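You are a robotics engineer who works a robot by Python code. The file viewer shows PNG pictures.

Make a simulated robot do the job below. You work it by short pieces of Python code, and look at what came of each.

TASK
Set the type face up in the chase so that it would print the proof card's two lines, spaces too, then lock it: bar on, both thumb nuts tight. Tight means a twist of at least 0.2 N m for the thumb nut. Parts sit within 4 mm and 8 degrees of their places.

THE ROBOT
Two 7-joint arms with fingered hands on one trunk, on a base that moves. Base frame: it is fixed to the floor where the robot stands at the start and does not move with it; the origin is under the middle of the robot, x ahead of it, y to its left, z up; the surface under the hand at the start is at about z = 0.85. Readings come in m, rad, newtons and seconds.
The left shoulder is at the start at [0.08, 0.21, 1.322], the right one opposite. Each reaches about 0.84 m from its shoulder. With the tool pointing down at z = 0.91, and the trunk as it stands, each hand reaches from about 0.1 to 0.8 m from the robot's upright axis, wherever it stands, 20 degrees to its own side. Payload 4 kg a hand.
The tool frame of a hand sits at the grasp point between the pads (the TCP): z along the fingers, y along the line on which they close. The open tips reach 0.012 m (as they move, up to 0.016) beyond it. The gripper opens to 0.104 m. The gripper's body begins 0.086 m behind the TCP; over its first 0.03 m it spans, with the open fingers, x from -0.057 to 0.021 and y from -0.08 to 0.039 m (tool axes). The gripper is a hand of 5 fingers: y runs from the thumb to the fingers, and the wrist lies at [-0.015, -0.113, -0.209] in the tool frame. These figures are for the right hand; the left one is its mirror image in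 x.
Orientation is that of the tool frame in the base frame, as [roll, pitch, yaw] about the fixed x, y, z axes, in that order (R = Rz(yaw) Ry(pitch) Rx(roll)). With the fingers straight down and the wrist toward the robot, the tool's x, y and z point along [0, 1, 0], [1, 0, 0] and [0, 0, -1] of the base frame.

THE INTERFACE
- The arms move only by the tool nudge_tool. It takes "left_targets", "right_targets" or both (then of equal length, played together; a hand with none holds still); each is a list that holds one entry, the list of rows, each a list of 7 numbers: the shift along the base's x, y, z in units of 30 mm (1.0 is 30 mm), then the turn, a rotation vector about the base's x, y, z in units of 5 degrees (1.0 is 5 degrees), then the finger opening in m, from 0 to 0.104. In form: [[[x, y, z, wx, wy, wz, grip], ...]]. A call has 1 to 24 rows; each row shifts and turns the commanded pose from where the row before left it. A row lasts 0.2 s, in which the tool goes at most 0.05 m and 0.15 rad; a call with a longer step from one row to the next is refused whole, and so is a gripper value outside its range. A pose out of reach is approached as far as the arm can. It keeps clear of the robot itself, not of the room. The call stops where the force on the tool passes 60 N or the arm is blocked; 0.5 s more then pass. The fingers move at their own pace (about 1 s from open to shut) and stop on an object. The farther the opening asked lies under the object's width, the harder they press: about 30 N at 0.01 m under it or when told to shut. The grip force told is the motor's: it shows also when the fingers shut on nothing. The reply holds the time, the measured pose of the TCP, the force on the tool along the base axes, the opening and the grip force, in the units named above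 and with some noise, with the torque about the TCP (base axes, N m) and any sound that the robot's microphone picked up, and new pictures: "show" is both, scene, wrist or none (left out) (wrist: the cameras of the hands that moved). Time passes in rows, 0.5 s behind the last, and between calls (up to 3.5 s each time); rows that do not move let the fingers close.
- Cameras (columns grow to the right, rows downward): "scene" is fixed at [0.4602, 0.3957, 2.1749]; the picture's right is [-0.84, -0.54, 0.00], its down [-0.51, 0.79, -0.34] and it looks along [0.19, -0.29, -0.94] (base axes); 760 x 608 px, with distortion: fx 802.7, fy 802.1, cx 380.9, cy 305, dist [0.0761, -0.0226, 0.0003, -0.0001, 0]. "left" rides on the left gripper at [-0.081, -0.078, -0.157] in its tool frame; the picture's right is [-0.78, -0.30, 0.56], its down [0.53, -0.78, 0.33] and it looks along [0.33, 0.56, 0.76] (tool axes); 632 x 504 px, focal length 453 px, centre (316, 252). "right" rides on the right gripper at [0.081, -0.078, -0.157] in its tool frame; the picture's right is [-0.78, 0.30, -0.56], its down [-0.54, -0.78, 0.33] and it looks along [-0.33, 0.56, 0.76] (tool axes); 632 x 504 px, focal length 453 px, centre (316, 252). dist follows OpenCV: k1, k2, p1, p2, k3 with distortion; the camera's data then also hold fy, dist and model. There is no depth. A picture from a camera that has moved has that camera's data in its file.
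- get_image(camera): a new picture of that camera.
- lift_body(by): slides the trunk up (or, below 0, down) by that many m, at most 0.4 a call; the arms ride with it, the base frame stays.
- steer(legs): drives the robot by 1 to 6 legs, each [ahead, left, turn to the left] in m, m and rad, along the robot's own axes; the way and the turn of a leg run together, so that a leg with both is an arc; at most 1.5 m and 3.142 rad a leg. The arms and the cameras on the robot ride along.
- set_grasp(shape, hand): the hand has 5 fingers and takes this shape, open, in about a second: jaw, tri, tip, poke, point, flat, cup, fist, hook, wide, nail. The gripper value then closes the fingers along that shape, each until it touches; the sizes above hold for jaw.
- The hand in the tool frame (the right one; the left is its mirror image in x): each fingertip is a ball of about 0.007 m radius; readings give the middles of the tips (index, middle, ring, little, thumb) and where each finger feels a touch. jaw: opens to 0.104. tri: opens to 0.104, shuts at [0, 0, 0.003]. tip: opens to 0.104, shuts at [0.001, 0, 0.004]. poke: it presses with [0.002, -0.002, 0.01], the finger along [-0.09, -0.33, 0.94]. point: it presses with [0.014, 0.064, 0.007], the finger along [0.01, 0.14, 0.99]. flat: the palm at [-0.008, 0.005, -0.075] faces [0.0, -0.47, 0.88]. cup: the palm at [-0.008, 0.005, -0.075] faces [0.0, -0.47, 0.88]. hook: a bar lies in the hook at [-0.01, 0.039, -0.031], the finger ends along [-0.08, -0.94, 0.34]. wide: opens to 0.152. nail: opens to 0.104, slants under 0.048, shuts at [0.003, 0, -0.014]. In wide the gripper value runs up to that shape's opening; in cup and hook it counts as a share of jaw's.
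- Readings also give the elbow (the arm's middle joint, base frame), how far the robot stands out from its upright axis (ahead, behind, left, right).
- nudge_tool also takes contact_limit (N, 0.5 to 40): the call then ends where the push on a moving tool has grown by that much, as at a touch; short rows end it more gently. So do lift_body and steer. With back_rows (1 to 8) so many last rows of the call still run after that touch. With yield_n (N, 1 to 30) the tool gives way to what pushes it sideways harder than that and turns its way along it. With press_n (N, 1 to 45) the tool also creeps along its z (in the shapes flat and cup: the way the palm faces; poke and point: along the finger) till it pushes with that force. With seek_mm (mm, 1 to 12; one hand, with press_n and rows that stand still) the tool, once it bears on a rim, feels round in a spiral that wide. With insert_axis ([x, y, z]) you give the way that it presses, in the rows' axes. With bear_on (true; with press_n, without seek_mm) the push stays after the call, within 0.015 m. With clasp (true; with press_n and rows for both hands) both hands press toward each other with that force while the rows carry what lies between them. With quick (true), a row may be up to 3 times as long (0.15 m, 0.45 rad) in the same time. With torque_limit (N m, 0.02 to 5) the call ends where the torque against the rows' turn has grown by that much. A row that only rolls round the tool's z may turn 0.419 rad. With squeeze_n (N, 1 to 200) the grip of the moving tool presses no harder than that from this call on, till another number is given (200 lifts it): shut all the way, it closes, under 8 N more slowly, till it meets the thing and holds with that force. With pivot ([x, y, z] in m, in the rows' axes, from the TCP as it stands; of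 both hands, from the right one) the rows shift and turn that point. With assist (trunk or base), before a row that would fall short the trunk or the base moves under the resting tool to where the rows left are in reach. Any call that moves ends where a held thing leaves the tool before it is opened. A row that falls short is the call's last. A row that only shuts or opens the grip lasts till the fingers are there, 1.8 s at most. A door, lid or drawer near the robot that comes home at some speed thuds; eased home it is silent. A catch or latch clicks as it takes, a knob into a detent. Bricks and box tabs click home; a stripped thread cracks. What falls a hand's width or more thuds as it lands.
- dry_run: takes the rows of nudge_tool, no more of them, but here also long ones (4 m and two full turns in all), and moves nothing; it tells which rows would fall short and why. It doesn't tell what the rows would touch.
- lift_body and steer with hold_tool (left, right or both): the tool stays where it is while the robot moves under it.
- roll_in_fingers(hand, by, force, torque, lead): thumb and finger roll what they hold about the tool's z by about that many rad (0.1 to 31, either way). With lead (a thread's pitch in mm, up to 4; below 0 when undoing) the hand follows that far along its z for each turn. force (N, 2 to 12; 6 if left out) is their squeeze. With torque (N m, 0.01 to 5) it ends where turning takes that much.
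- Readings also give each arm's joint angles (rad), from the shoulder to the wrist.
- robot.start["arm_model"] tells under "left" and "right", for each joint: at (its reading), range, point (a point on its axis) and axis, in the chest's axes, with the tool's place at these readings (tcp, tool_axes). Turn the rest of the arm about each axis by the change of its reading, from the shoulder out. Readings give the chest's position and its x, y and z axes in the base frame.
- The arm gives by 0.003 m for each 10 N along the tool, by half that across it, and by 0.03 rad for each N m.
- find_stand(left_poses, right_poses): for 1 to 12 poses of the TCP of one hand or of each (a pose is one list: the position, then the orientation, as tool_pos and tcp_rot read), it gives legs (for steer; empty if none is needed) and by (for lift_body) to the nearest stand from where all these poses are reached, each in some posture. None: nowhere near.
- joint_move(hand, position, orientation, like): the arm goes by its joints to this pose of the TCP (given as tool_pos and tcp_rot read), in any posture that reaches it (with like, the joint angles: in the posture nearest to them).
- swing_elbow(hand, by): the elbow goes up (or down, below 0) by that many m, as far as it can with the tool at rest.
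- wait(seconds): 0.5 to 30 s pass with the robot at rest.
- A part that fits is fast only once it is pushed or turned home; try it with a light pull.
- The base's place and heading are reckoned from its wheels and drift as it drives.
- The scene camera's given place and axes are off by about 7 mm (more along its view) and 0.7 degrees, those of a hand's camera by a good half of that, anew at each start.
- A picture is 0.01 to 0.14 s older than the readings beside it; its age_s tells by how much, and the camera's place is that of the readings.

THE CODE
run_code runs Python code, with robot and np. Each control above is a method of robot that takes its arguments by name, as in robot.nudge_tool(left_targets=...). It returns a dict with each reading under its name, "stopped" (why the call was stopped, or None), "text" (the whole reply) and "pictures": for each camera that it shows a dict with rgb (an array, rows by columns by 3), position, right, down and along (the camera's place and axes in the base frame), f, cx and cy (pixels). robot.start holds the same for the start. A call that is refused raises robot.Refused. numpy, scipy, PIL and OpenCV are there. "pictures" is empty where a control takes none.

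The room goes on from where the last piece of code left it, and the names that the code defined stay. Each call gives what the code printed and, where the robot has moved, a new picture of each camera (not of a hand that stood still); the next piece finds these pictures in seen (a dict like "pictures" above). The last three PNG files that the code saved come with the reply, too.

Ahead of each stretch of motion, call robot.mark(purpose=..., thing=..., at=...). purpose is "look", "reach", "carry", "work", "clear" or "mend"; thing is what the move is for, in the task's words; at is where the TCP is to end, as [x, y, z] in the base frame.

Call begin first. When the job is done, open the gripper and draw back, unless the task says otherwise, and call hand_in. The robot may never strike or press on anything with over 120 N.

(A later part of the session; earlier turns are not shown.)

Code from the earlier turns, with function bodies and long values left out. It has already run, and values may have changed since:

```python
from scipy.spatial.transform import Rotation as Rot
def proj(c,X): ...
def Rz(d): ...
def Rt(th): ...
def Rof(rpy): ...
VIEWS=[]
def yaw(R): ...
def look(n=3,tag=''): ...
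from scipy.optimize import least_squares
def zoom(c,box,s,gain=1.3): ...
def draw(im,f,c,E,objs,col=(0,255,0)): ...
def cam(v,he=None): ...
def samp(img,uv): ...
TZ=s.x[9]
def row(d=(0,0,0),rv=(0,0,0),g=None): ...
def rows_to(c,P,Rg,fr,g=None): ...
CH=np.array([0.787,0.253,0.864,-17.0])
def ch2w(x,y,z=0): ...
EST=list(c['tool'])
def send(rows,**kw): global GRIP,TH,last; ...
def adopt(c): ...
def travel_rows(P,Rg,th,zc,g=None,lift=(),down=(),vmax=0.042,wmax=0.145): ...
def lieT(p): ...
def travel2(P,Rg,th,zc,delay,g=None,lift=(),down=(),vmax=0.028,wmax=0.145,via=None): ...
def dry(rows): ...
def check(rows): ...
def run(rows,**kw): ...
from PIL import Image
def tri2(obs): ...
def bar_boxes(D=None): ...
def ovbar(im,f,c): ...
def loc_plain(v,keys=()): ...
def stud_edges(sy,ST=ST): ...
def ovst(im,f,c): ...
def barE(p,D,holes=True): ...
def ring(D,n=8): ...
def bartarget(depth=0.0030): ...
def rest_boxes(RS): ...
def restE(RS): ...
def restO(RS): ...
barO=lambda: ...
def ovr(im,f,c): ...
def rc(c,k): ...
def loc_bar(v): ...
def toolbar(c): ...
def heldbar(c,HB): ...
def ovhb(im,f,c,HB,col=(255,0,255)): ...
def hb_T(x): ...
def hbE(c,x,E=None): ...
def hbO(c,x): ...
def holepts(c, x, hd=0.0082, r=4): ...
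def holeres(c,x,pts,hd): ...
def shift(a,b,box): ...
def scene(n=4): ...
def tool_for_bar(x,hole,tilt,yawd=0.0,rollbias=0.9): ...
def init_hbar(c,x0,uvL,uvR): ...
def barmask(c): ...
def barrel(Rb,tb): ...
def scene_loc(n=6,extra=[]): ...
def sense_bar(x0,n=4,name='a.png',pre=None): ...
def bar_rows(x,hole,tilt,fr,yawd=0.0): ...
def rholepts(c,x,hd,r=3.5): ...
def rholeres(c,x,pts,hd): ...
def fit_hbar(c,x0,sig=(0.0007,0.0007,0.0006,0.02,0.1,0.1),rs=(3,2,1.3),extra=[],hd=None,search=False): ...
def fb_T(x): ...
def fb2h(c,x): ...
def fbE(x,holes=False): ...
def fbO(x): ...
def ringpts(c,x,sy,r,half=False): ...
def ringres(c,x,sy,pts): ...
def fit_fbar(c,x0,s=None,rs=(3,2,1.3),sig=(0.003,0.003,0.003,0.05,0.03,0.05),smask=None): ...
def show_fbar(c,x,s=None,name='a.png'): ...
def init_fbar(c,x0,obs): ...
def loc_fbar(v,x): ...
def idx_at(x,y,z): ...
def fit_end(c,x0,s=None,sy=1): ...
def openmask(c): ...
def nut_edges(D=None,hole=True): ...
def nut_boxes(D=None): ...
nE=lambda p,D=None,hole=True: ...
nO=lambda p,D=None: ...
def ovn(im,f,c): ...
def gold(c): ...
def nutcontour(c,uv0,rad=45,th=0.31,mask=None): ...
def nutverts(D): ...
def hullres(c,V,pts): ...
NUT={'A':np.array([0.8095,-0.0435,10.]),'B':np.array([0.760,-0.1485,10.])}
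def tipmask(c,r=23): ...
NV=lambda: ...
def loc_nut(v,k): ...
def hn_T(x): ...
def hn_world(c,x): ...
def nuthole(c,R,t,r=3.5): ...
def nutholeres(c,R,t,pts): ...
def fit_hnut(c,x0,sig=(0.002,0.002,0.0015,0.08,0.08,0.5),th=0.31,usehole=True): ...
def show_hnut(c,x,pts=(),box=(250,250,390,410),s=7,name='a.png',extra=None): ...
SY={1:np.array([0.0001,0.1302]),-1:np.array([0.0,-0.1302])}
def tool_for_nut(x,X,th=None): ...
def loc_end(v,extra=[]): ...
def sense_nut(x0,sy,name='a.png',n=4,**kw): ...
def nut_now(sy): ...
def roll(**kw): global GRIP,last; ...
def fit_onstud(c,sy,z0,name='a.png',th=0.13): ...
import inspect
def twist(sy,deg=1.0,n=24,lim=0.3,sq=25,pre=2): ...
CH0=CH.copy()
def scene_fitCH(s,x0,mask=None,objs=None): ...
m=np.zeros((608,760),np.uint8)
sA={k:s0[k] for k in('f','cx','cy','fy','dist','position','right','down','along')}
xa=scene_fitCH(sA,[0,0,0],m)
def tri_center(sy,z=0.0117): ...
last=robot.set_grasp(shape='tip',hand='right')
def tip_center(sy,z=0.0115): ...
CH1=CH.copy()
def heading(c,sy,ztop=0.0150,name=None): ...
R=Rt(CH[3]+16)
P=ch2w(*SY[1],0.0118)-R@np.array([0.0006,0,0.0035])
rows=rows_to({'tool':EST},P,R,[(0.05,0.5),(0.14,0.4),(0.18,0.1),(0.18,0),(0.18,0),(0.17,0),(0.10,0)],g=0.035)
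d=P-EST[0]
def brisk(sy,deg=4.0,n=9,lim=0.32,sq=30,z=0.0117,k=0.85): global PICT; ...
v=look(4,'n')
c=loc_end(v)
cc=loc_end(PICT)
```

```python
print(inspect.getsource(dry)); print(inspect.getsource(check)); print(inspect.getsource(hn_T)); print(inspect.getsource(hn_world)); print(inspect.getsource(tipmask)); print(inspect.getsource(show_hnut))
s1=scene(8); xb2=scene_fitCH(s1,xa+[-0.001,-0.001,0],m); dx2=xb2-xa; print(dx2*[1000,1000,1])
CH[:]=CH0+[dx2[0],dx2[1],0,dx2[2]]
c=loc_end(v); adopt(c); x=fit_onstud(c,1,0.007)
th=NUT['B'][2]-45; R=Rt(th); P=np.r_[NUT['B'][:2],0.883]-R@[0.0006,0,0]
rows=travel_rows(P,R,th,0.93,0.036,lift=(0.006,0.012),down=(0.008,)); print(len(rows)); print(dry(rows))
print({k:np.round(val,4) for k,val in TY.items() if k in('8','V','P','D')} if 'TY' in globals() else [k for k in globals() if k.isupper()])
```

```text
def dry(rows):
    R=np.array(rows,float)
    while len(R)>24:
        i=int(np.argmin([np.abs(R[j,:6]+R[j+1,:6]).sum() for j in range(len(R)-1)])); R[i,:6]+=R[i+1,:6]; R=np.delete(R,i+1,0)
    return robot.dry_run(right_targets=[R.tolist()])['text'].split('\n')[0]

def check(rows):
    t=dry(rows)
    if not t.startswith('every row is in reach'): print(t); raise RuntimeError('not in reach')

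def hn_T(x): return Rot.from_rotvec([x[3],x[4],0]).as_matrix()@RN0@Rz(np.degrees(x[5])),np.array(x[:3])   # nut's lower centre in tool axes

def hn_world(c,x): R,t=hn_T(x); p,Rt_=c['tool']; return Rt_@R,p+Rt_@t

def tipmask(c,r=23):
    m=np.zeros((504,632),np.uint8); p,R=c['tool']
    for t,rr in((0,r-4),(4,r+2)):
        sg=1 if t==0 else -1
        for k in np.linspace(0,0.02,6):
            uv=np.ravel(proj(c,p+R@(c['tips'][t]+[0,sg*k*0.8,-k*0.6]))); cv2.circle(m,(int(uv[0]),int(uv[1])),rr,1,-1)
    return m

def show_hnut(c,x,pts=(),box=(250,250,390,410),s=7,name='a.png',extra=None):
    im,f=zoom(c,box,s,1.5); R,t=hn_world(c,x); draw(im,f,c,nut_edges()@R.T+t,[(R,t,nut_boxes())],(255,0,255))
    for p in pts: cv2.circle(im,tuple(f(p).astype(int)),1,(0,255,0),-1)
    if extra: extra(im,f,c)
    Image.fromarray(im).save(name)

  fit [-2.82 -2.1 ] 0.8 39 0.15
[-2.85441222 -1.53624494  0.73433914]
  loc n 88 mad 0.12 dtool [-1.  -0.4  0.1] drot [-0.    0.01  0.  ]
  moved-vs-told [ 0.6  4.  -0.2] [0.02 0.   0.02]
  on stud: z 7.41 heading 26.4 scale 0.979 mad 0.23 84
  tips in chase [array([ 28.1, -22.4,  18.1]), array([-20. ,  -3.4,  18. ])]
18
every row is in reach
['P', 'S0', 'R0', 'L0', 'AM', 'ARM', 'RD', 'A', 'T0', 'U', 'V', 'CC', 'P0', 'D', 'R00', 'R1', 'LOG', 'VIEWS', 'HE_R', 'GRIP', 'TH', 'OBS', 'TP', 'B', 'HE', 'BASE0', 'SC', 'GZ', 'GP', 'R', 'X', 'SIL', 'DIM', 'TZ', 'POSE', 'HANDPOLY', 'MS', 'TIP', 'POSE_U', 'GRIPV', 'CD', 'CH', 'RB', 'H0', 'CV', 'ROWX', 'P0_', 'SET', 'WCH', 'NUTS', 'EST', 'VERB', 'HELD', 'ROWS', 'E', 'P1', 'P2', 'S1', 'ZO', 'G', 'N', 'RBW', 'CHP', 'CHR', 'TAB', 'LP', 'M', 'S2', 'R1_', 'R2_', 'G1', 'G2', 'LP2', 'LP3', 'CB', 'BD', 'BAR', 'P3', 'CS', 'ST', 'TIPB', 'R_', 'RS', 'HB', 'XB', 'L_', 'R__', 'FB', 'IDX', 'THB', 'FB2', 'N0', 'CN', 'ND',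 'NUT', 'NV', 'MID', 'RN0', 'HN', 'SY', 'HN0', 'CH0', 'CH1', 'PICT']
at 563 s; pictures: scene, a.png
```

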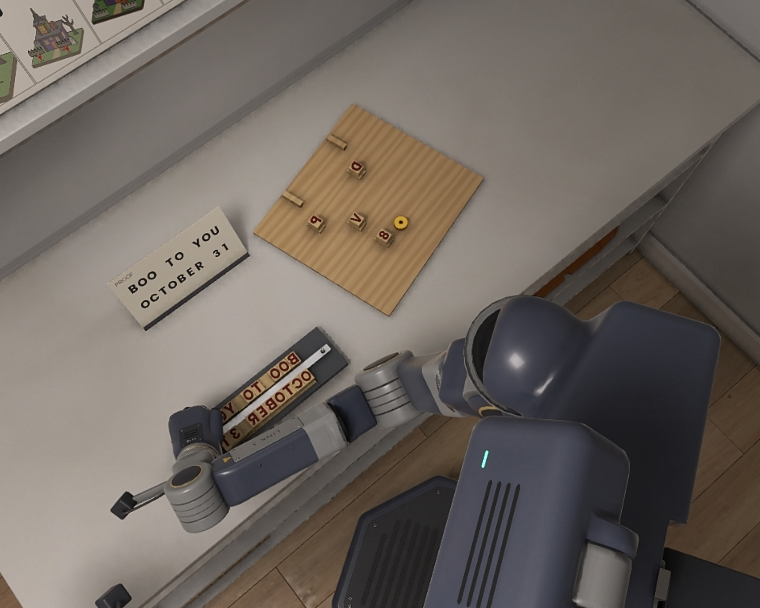

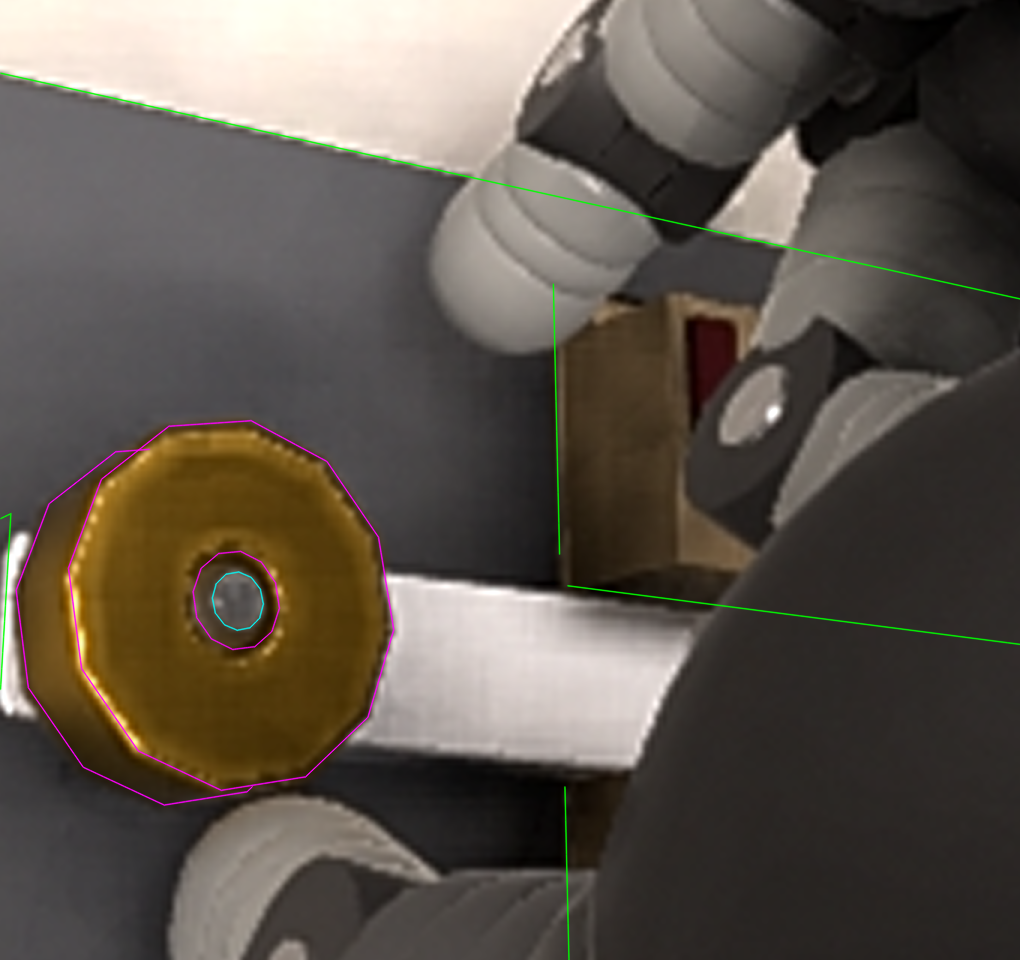

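```python
robot.mark(purpose='reach',thing='thumb nut',at=[float(P[0]),float(P[1]),float(TZ+0.0105)])
run(rows,squeeze_n=5)
v=look(4,'nutB'); c=loc_nut(v,'B'); adopt(c)
print(last['right_fingertips'][0],last['right_fingertips'][4])
im,f=zoom(c,(200,200,420,440),4,1.2); Rn=Rz(NUT['B'][2]); tn=np.r_[NUT['B'][:2],TZ]; draw(im,f,c,nut_edges()@Rn.T+tn,[(Rn,tn,nut_boxes())],(255,0,255)); Image.fromarray(im).save('a.png')
s1=scene(8); xb2=scene_fitCH(s1,xb2); xa_full=scene_fitCH(sA,xa); dx2=xb2-xa_full; print(dx2*[1000,1000,1])
im,f=zoom(s1,(160,310,380,490),5,1.3); Image.fromarray(im).save('b.png')
```

```text
t 567.6 F [-0.1, 0.2, -0.5] w 0.0391 gf 0.0 stop None q [1.07, 0.11, 0.06, 1.62, 0.26, -1.15, -0.45]
  (estimate reset) [-2.9  4.6 -6. ]
  locnut [-0.7 -0.7 -0.3] 96 0.21
  moved-vs-told [0.8 1.7 0.2] [ 0.04 -0.06 -0.16]
[-0.0003, 0.0248, 0.0035] [-0.0002, -0.0269, 0.0029]
  fit [-2.82 -2.18] 0.78 71 0.08
  fit [ 0.01 -0.6 ] 0.07 71 0.09
[-2.8332388  -1.57815453  0.71160399]
at 568 s; pictures: scene, right, a.png, b.png
```

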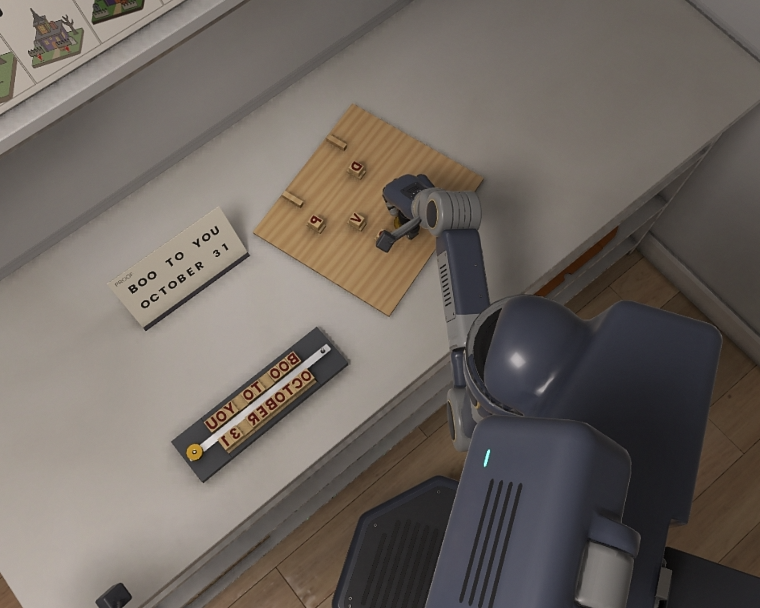

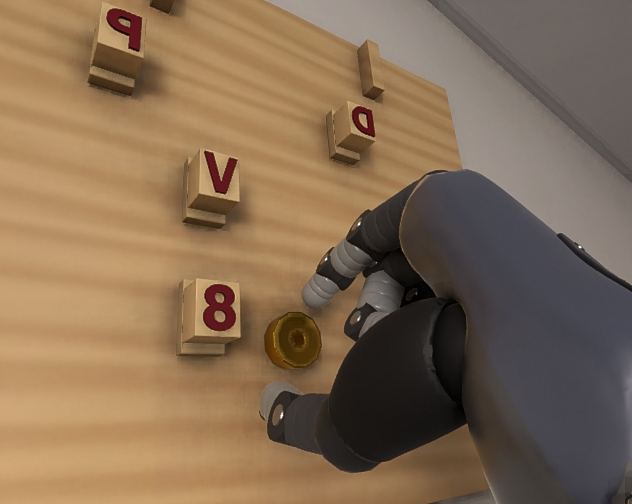

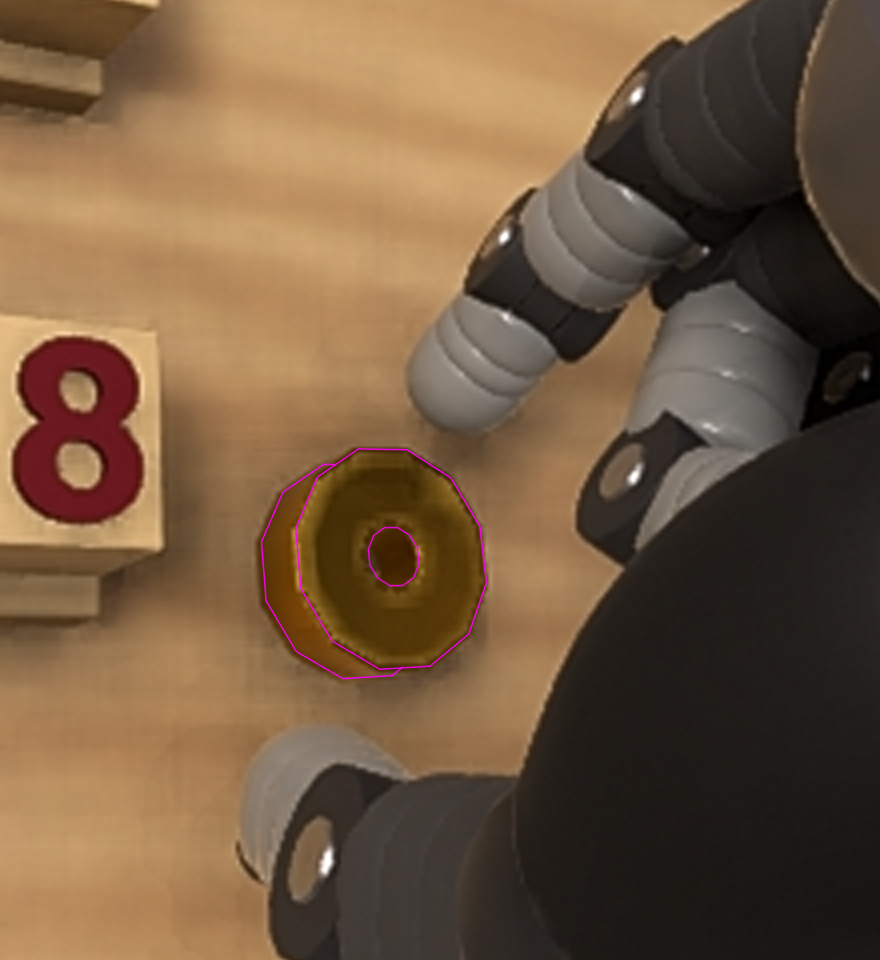

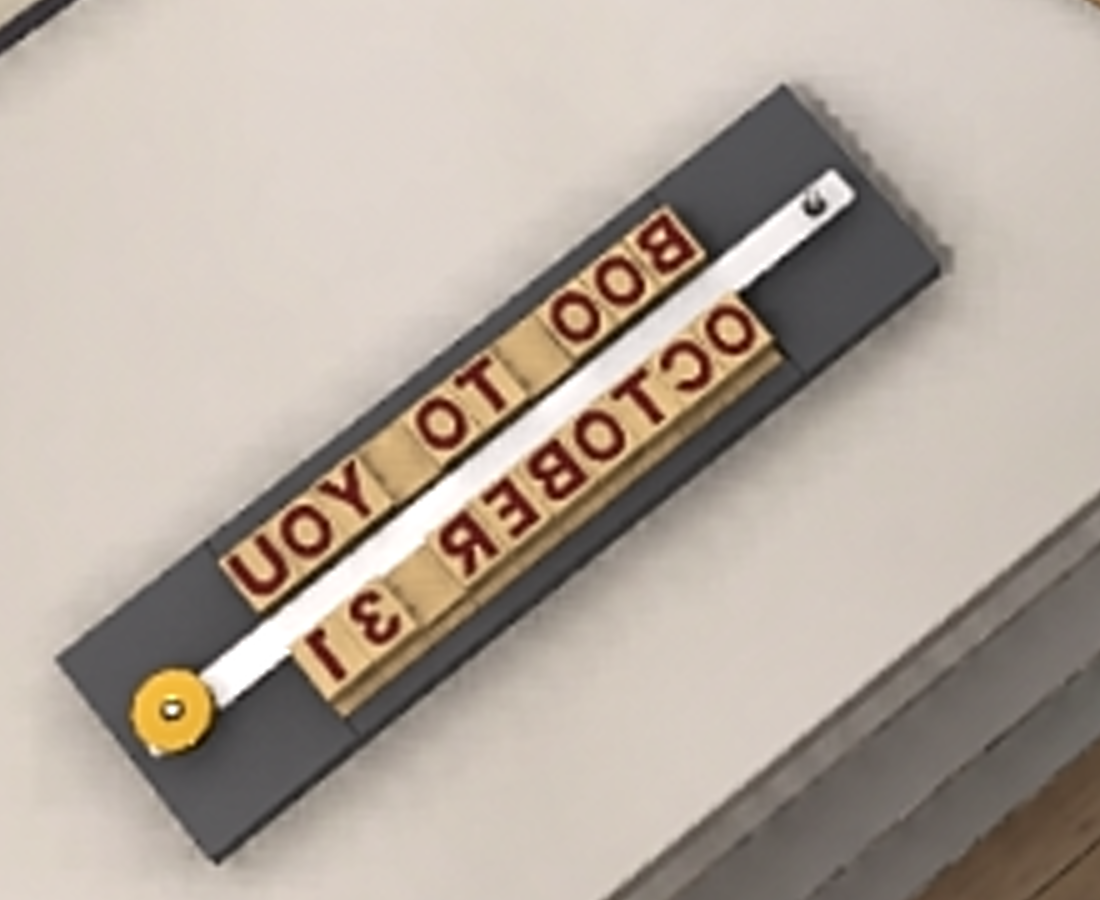

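```python
CH[:]=CH0+[dx2[0],dx2[1],0,dx2[2]]
MIDT=np.array([0.0004,-0.0002,0.0035])
R=Rt(NUT['B'][2]-45); P=np.r_[NUT['B'][:2],TZ+0.0072]-R@MIDT; print((P-EST[0])*1000)
rows=rows_to({'tool':EST},P,R,[(0.55,0.25),(0.35,0.35),(0.1,0.27),(0,0.13)],g=0.034)
send(rows,contact_limit=3); print(last.get('right_touch'),last['right_fingertips'][0],last['right_fingertips'][4])
v=look(3,'nutB'); c=loc_nut(v,'B'); adopt(c)
print([((EST[0]+EST[1]@t-np.r_[NUT['B'][:2],TZ])*1000).round(1) for t in c['tips'][[0,4]]])
```

```text
[  2.32691184  -6.18932884 -10.4364149 ]
  t 569.4 F [-0.7, -0.6, 1.4] w 0.0346 gf 0.1 stop None q [1.06, 0.11, 0.06, 1.58, 0.26, -1.1, -0.45]
[[0.0026, 0.0261, 0.012], None, None, None, None] [0.0003, 0.0244, 0.0042] [0.0, -0.0252, 0.0027]
  locnut [ 0.2  0.6 -1. ] 91 0.15
  moved-vs-told [0.9 1.8 0.9] [ 0.25 -0.12  0.14]
[array([22.7, -9.6,  7.4]), array([-21.5,  12.9,   8.9])]
at 569 s; pictures: scene, right
```

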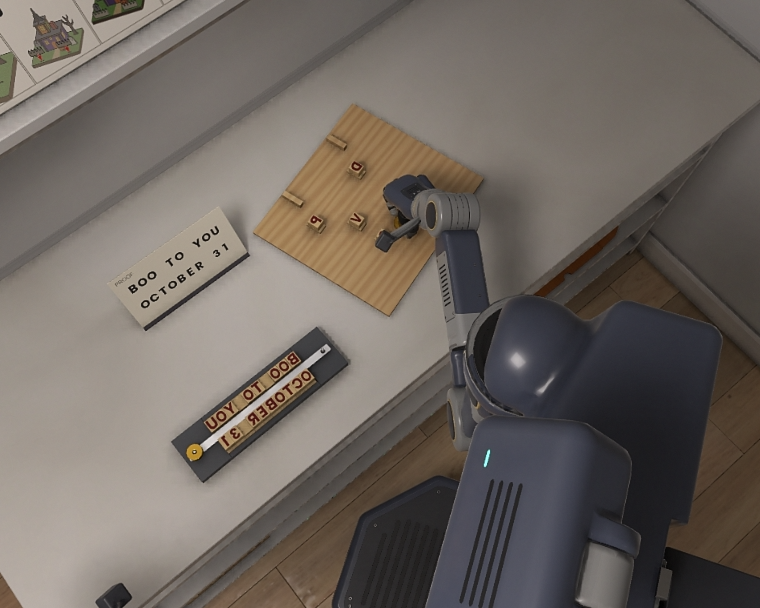

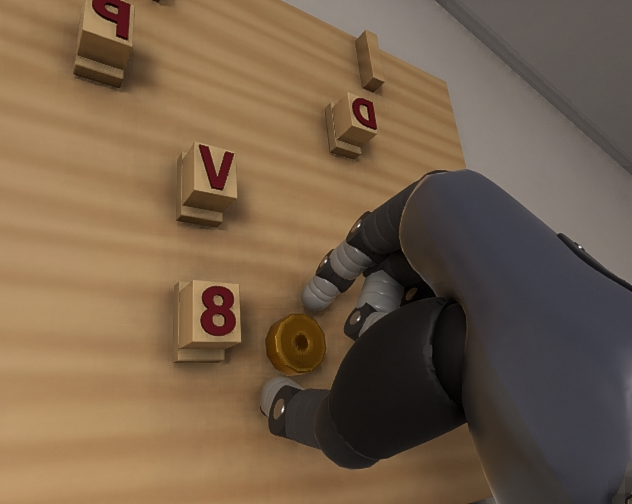

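```python
Rn=Rot.from_rotvec(EST[1][:,0]*np.radians(-1.2)).as_matrix()@EST[1]
d=(np.r_[NUT['B'][:2],0]-(EST[0]+Rn@np.array([0.0005,-0.0003,0.0035])))*[1,1,0]; print(d*1000)
send([row(d,EST[1][:,0]*np.radians(-1.2)),row(),row()],press_n=2.5)
print(last.get('right_touch'),last['right_fingertips'][0],last['right_fingertips'][4])
send([row(g=0.014)],press_n=2.5,squeeze_n=5)
print(last.get('right_touch'),last['right_fingertips'][0],last['right_fingertips'][4])
v=look(3,'nutB'); c=cam(v); HN,pts,hp=fit_hnut(c,[0.0005,0,0.0112,0,0,np.radians(15)]); show_hnut(c,HN,np.r_[pts,hp],box=(230,260,380,420),s=6)
```

```text
[-0.92154363 -1.89816953 -0.        ]
  t 570.3 F [-0.4, 0.7, 3.2] w 0.0336 gf 0.0 stop None q [1.07, 0.1, 0.07, 1.58, 0.28, -1.08, -0.46]
  > right_mean force: [-0.36, 0.87, 3.03]
  (estimate reset) [-1.  -0.1  1.7]
[None, None, None, None, [0.0041, -0.0277, 0.0121]] [0.0003, 0.0244, 0.0042] [0.0003, -0.025, 0.0035]
  t 571.4 F [0.5, -0.4, 1.8] w 0.0232 gf 3.2 stop None q [1.07, 0.1, 0.07, 1.58, 0.28, -1.08, -0.46]
  (estimate reset) [ 0.9 -1.2 -0.6]
[[0.0016, 0.0131, 0.004], None, None, None, [0.0016, -0.016, 0.006]] [0.0, 0.0181, 0.0033] [-0.0001, -0.0177, 0.0034]
  hnut [ 0.64 -0.2  11.96] [ 2.1 -3.4 13.1] sd [0.2  0.23 0.39] [1.  0.6 0.9] 61 24 mad 0.19
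at 571 s; pictures: scene, right, a.png
```

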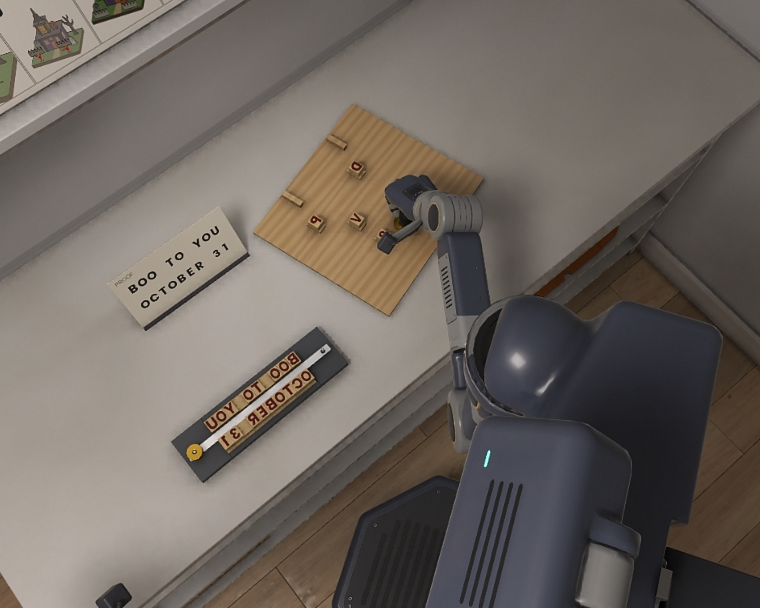

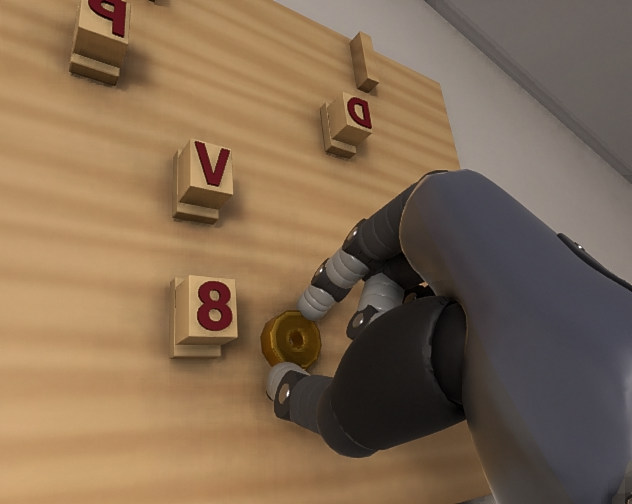

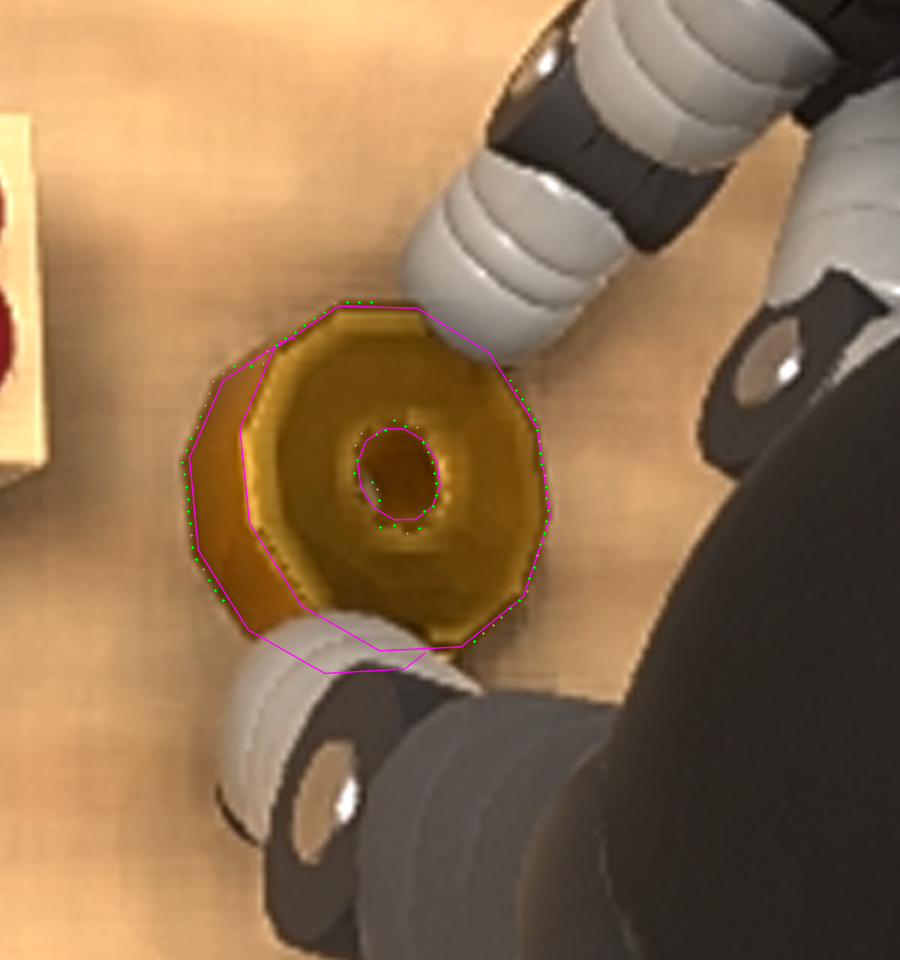

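```python
HN_tray=HN.copy()
Pg,Rg=tool_for_nut(HN,np.r_[SY[-1],0.0135]); robot.mark(purpose='carry',thing='thumb nut',at=[float(a) for a in Pg])
send([row((0,0,0.008)),row((0,0,0.008))])
print(last.get('right_touch'),last['right_fingertips'][0],last['right_fingertips'][4])
v=look(4,'liftnutB'); c=cam(v); HN,pts,hp=fit_hnut(c,HN_tray*[1,1,1,0.5,0.3,1]); show_hnut(c,HN,np.r_[pts,hp],box=(230,260,380,420),s=6)
```

```text
t 572.2 F [0.5, -0.4, -0.3] w 0.0232 gf 2.9 stop None q [1.07, 0.11, 0.07, 1.63, 0.27, -1.13, -0.45]
[[0.0017, 0.0141, 0.0053], None, None, None, [0.002, -0.012, 0.004]] [0.0008, 0.019, 0.0042] [-0.0001, -0.0177, 0.0034]
  hnut [ 0.16  0.79 13.34] [ 0.9 -4.3 13.3] sd [0.2  0.23 0.4 ] [1.1 0.7 0.9] 62 24 mad 0.22
at 572 s; pictures: scene, right, a.png
```

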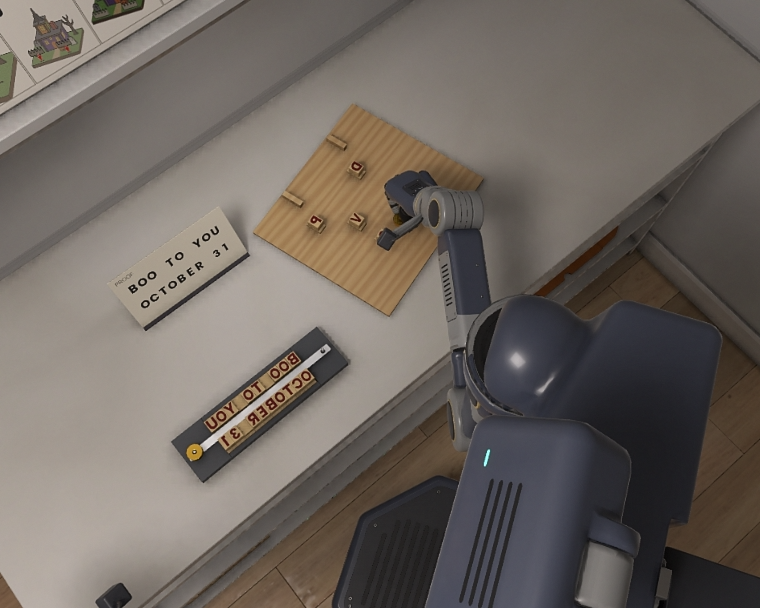

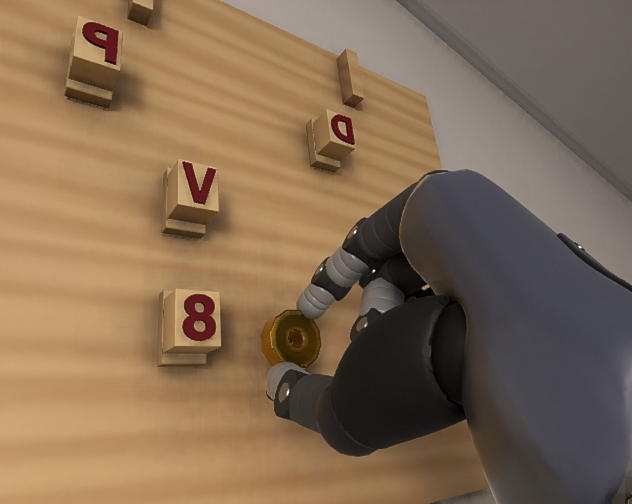

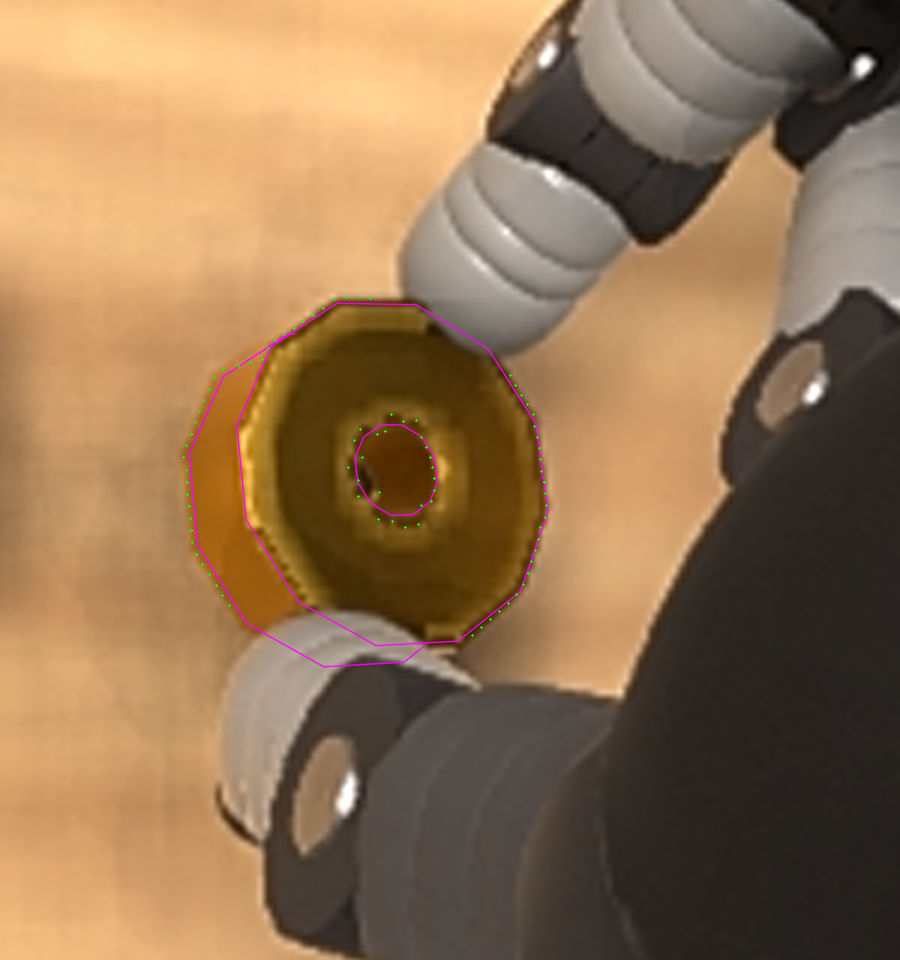

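```python
HN=np.array([0.0005,0.0003,0.0124,np.radians(1.6),np.radians(-1.0),np.radians(13.2)])
P,R=tool_for_nut(HN,np.r_[SY[-1],0.021])
rows=travel2(P,R,yaw(R),0.910,0,lift=(0.008,0.009),down=(0.004,0.003),vmax=0.026,wmax=0.03); print(len(rows),P)
run(rows)
print(last.get('right_touch'),last['right_fingertips'][0],last['right_fingertips'][4])
c,x=sense_nut(HN,-1,th=0.13); print(nut_now(-1))
```

```text
17 [0.74181247 0.1220955  0.89924736]
  t 576.4 F [-0.7, 0.0, -0.4] w 0.0228 gf 2.8 stop None q [0.77, -0.41, -0.44, 2.05, -0.29, -1.01, 0.2]
[[0.0023, 0.0144, 0.0036], None, None, None, [0.0012, -0.0126, 0.004]] [0.0008, 0.019, 0.0042] [-0.0001, -0.0177, 0.0034]
  loc n 488 mad 0.14 dtool [-0.3 -0.  -0.7] drot [-0.01 -0.01  0.04]
  moved-vs-told [ 0.7  1.3 -1.9] [-0.09 -0.42  0.  ]
  hnut [ 0.14  1.02 13.75] [ 0.4 -3.3 14.5] sd [0.18 0.21 0.36] [1.  0.7 0.8] 62 24 mad 0.16
  nut in chase [ 1.13  1.11 17.77] tilt [-0.8  2.7] heading 14.5
[ 0.3837008   1.46326635 19.10179148]
at 576 s; pictures: scene, right, a.png
```

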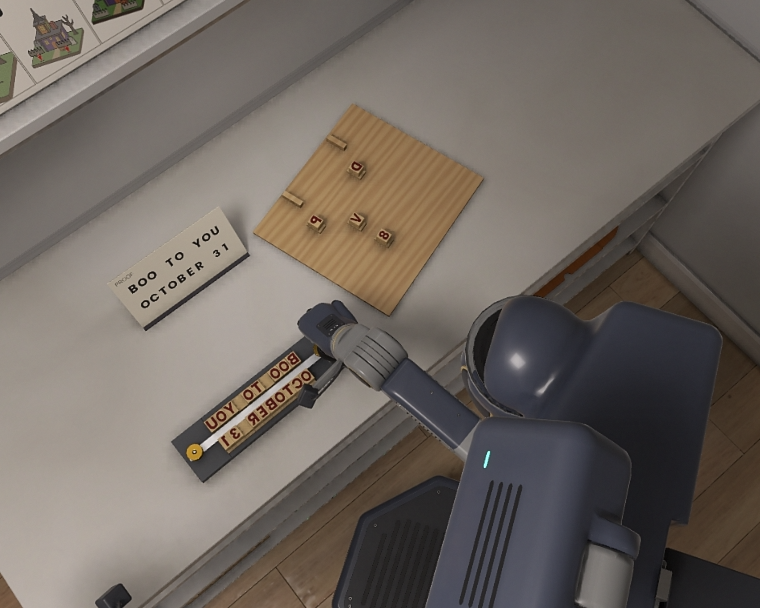

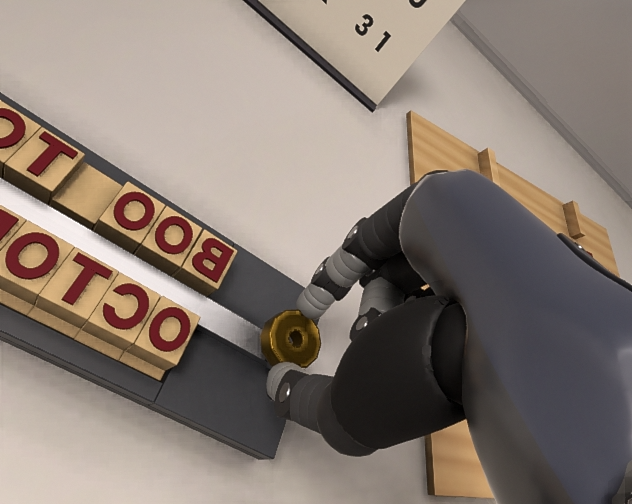

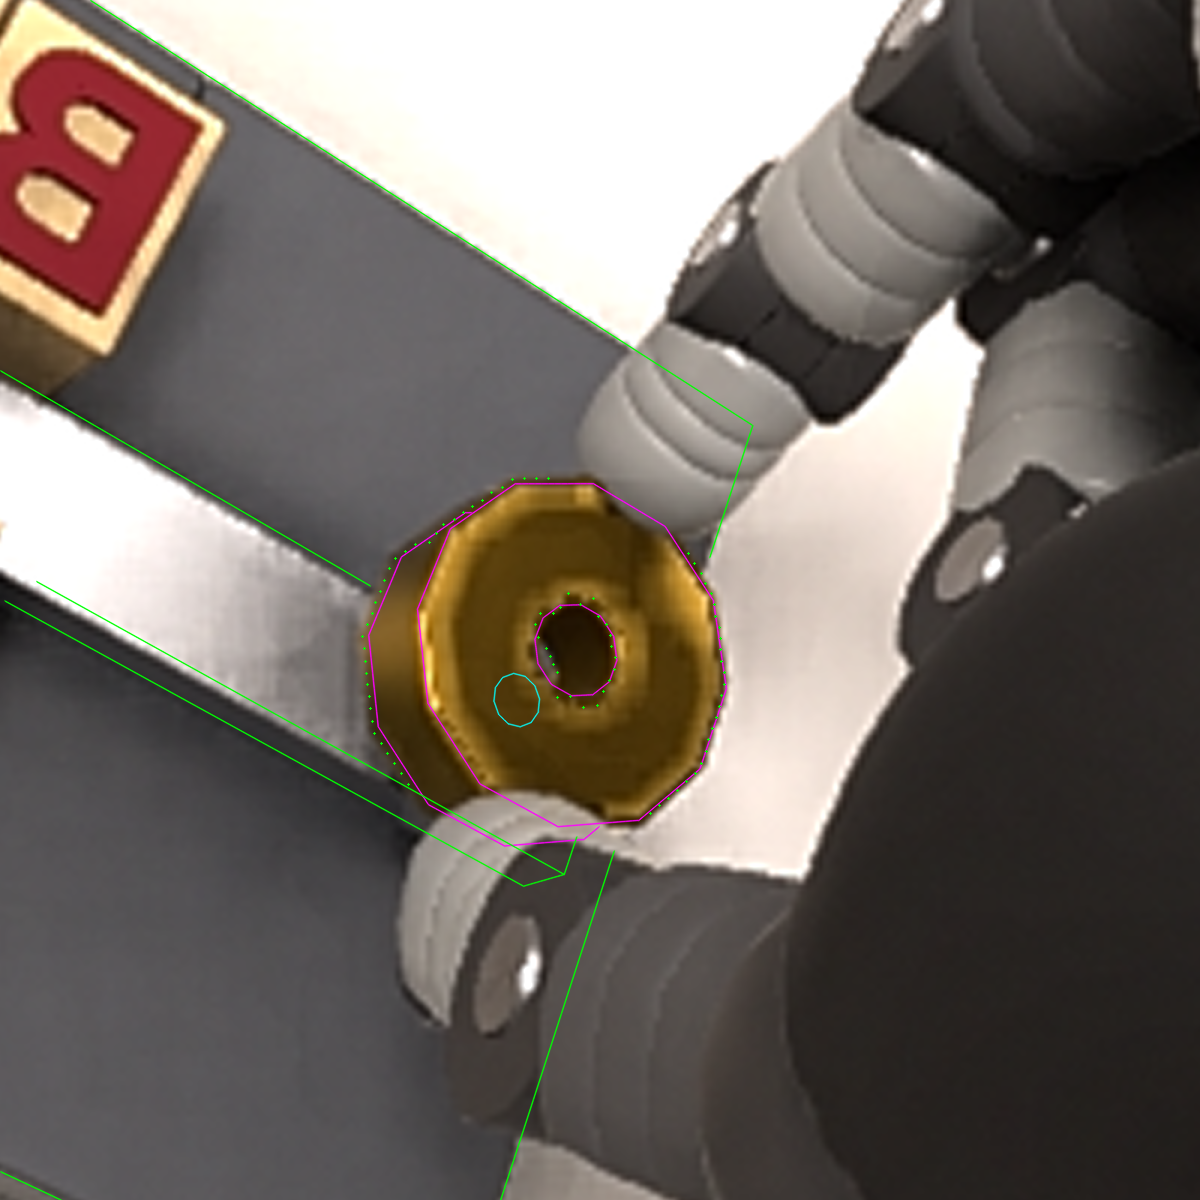

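```python
d=Rz(CH[3])@np.array([-0.00045,-0.0016,0])
rows=[row(d*0.7+[0,0,-0.0008]),row(d*0.3+[0,0,-0.0012])]+[row((0,0,-0.0012)) for _ in range(6)]
send(rows,contact_limit=2.5)
print(last.get('right_touch'),last['right_fingertips'][0],last['right_fingertips'][4])
c,x=sense_nut(HN,-1,th=0.13); print(nut_now(-1))
```

```text
t 578.4 F [0.9, -0.4, -0.5] w 0.0232 gf 3.2 stop None q [0.77, -0.42, -0.42, 2.03, -0.28, -0.98, 0.19]
[[0.0023, 0.0138, 0.0041], None, None, None, [0.001, -0.0119, 0.0036]] [0.0008, 0.019, 0.0042] [-0.0001, -0.0177, 0.0034]
  loc n 518 mad 0.12 dtool [-0.2  0.2 -0.5] drot [-0.01 -0.01  0.03]
  moved-vs-told [ 0.1 -1.  -0.2] [-0.   -0.05 -0.  ]
  hnut [-0.2   1.46 13.66] [-1.  -5.3 17. ] sd [0.17 0.22 0.36] [1.  0.7 0.9] 63 24 mad 0.16
  nut in chase [ 1.49 -1.75  8.48] tilt [-2.3  4.8] heading 17.0
[ 0.29866135 -1.05754416  9.7154787 ]
at 578 s; pictures: scene, right, a.png
```

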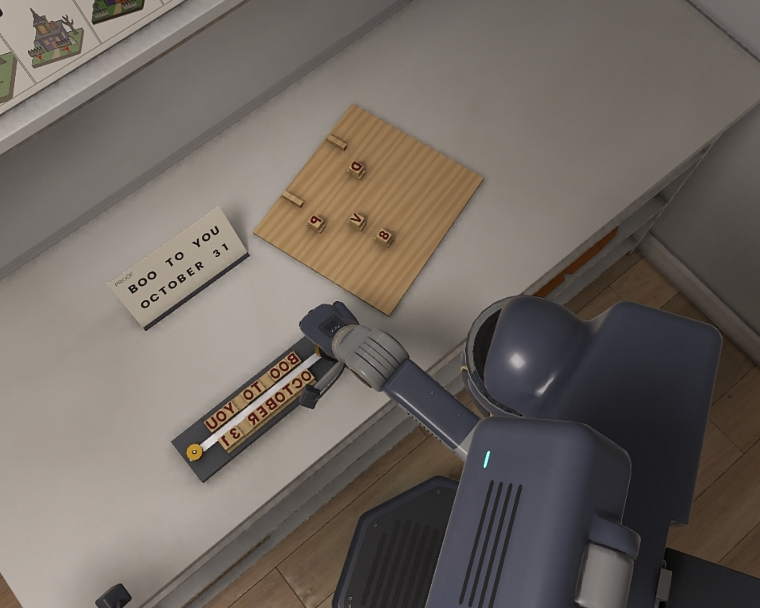

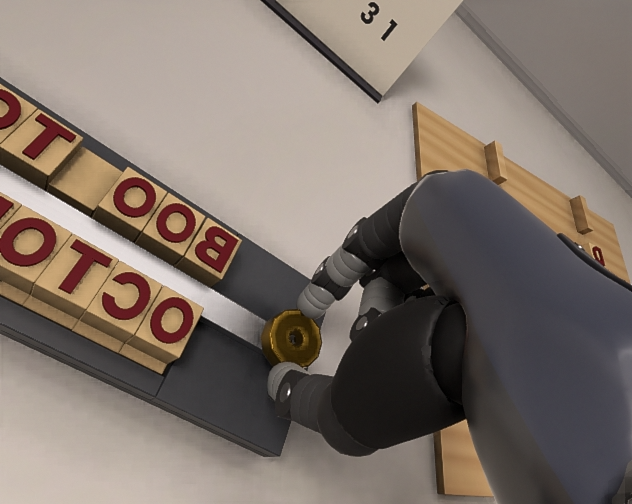

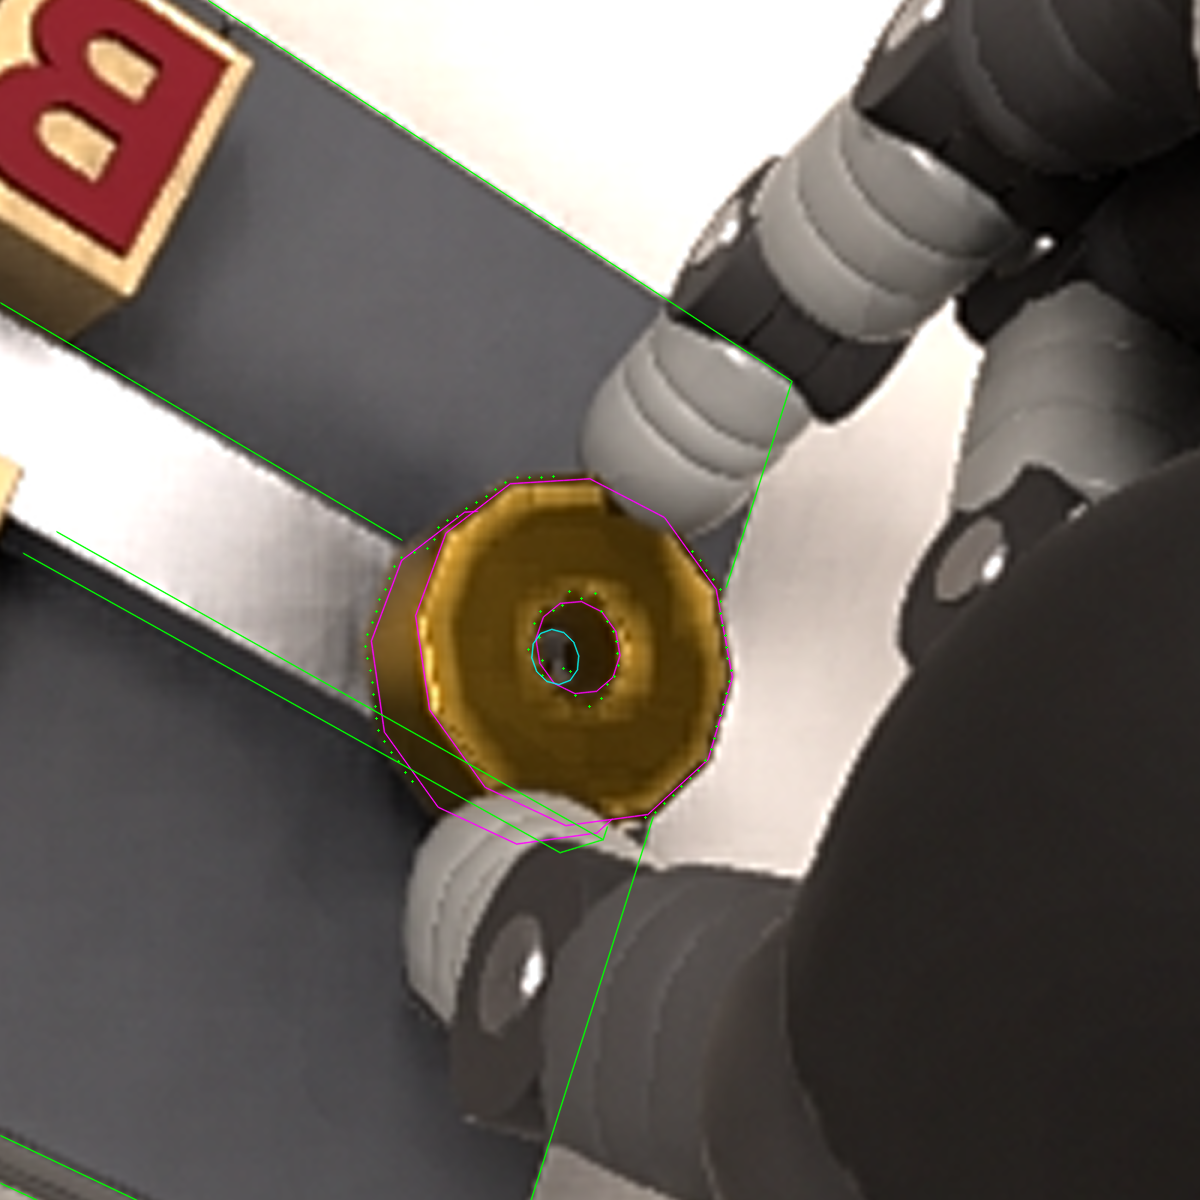

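```python
x=fit_onstud(c,-1,0.010); print(heading(c,-1,x[0]+0.0077)[:3])
d=tip_center(-1,0.0140); print(d*1000)
robot.mark(purpose='work',thing='thumb nut',at=[float(a) for a in EST[0]+d-[0,0,0.003]])
send([row(g=0.030),row(d*[0.7,0.7,0.5]/1,g=0.030),row(d*[0.3,0.3,0.5],g=0.030)],contact_limit=4)
v=look(3,'nB'); c=loc_end(v); adopt(c); x=fit_onstud(c,-1,0.010); print(heading(c,-1,x[0]+0.0077)[:3]); print(tip_center(-1,0.014)*1000)
```

```text
on stud: z 11.54 heading 16.9 scale 0.987 mad 0.22 63
  tips in chase [array([18.8, -0.8, 18.3]), array([-17.9,  -1.7,  18.3])]
(np.float64(-13.574867972352916), 61, np.float64(0.06362679859460307))
[ 0.48566928  0.93901493 -4.30724108]
  t 580.1 F [0.4, 0.2, -0.5] w 0.0282 gf 0.0 stop None q [0.77, -0.42, -0.43, 2.01, -0.28, -0.96, 0.2]
  loc n 538 mad 0.15 dtool [ 0.8 -1.1  0.5] drot [-0.02 -0.03  0.02]
  moved-vs-told [0.2 0.6 0. ] [0.02 0.07 0.04]
  on stud: z 10.26 heading 17.8 scale 0.977 mad 0.24 77
  tips in chase [array([21.8, -0.6, 14.4]), array([-22.7,  -0.5,  14.8])]
(np.float64(-11.267798535536501), 67, np.float64(0.03478729200520725))
[-0.14417115 -0.59792722 -0.61915998]
at 580 s; pictures: scene, right, a.png
```

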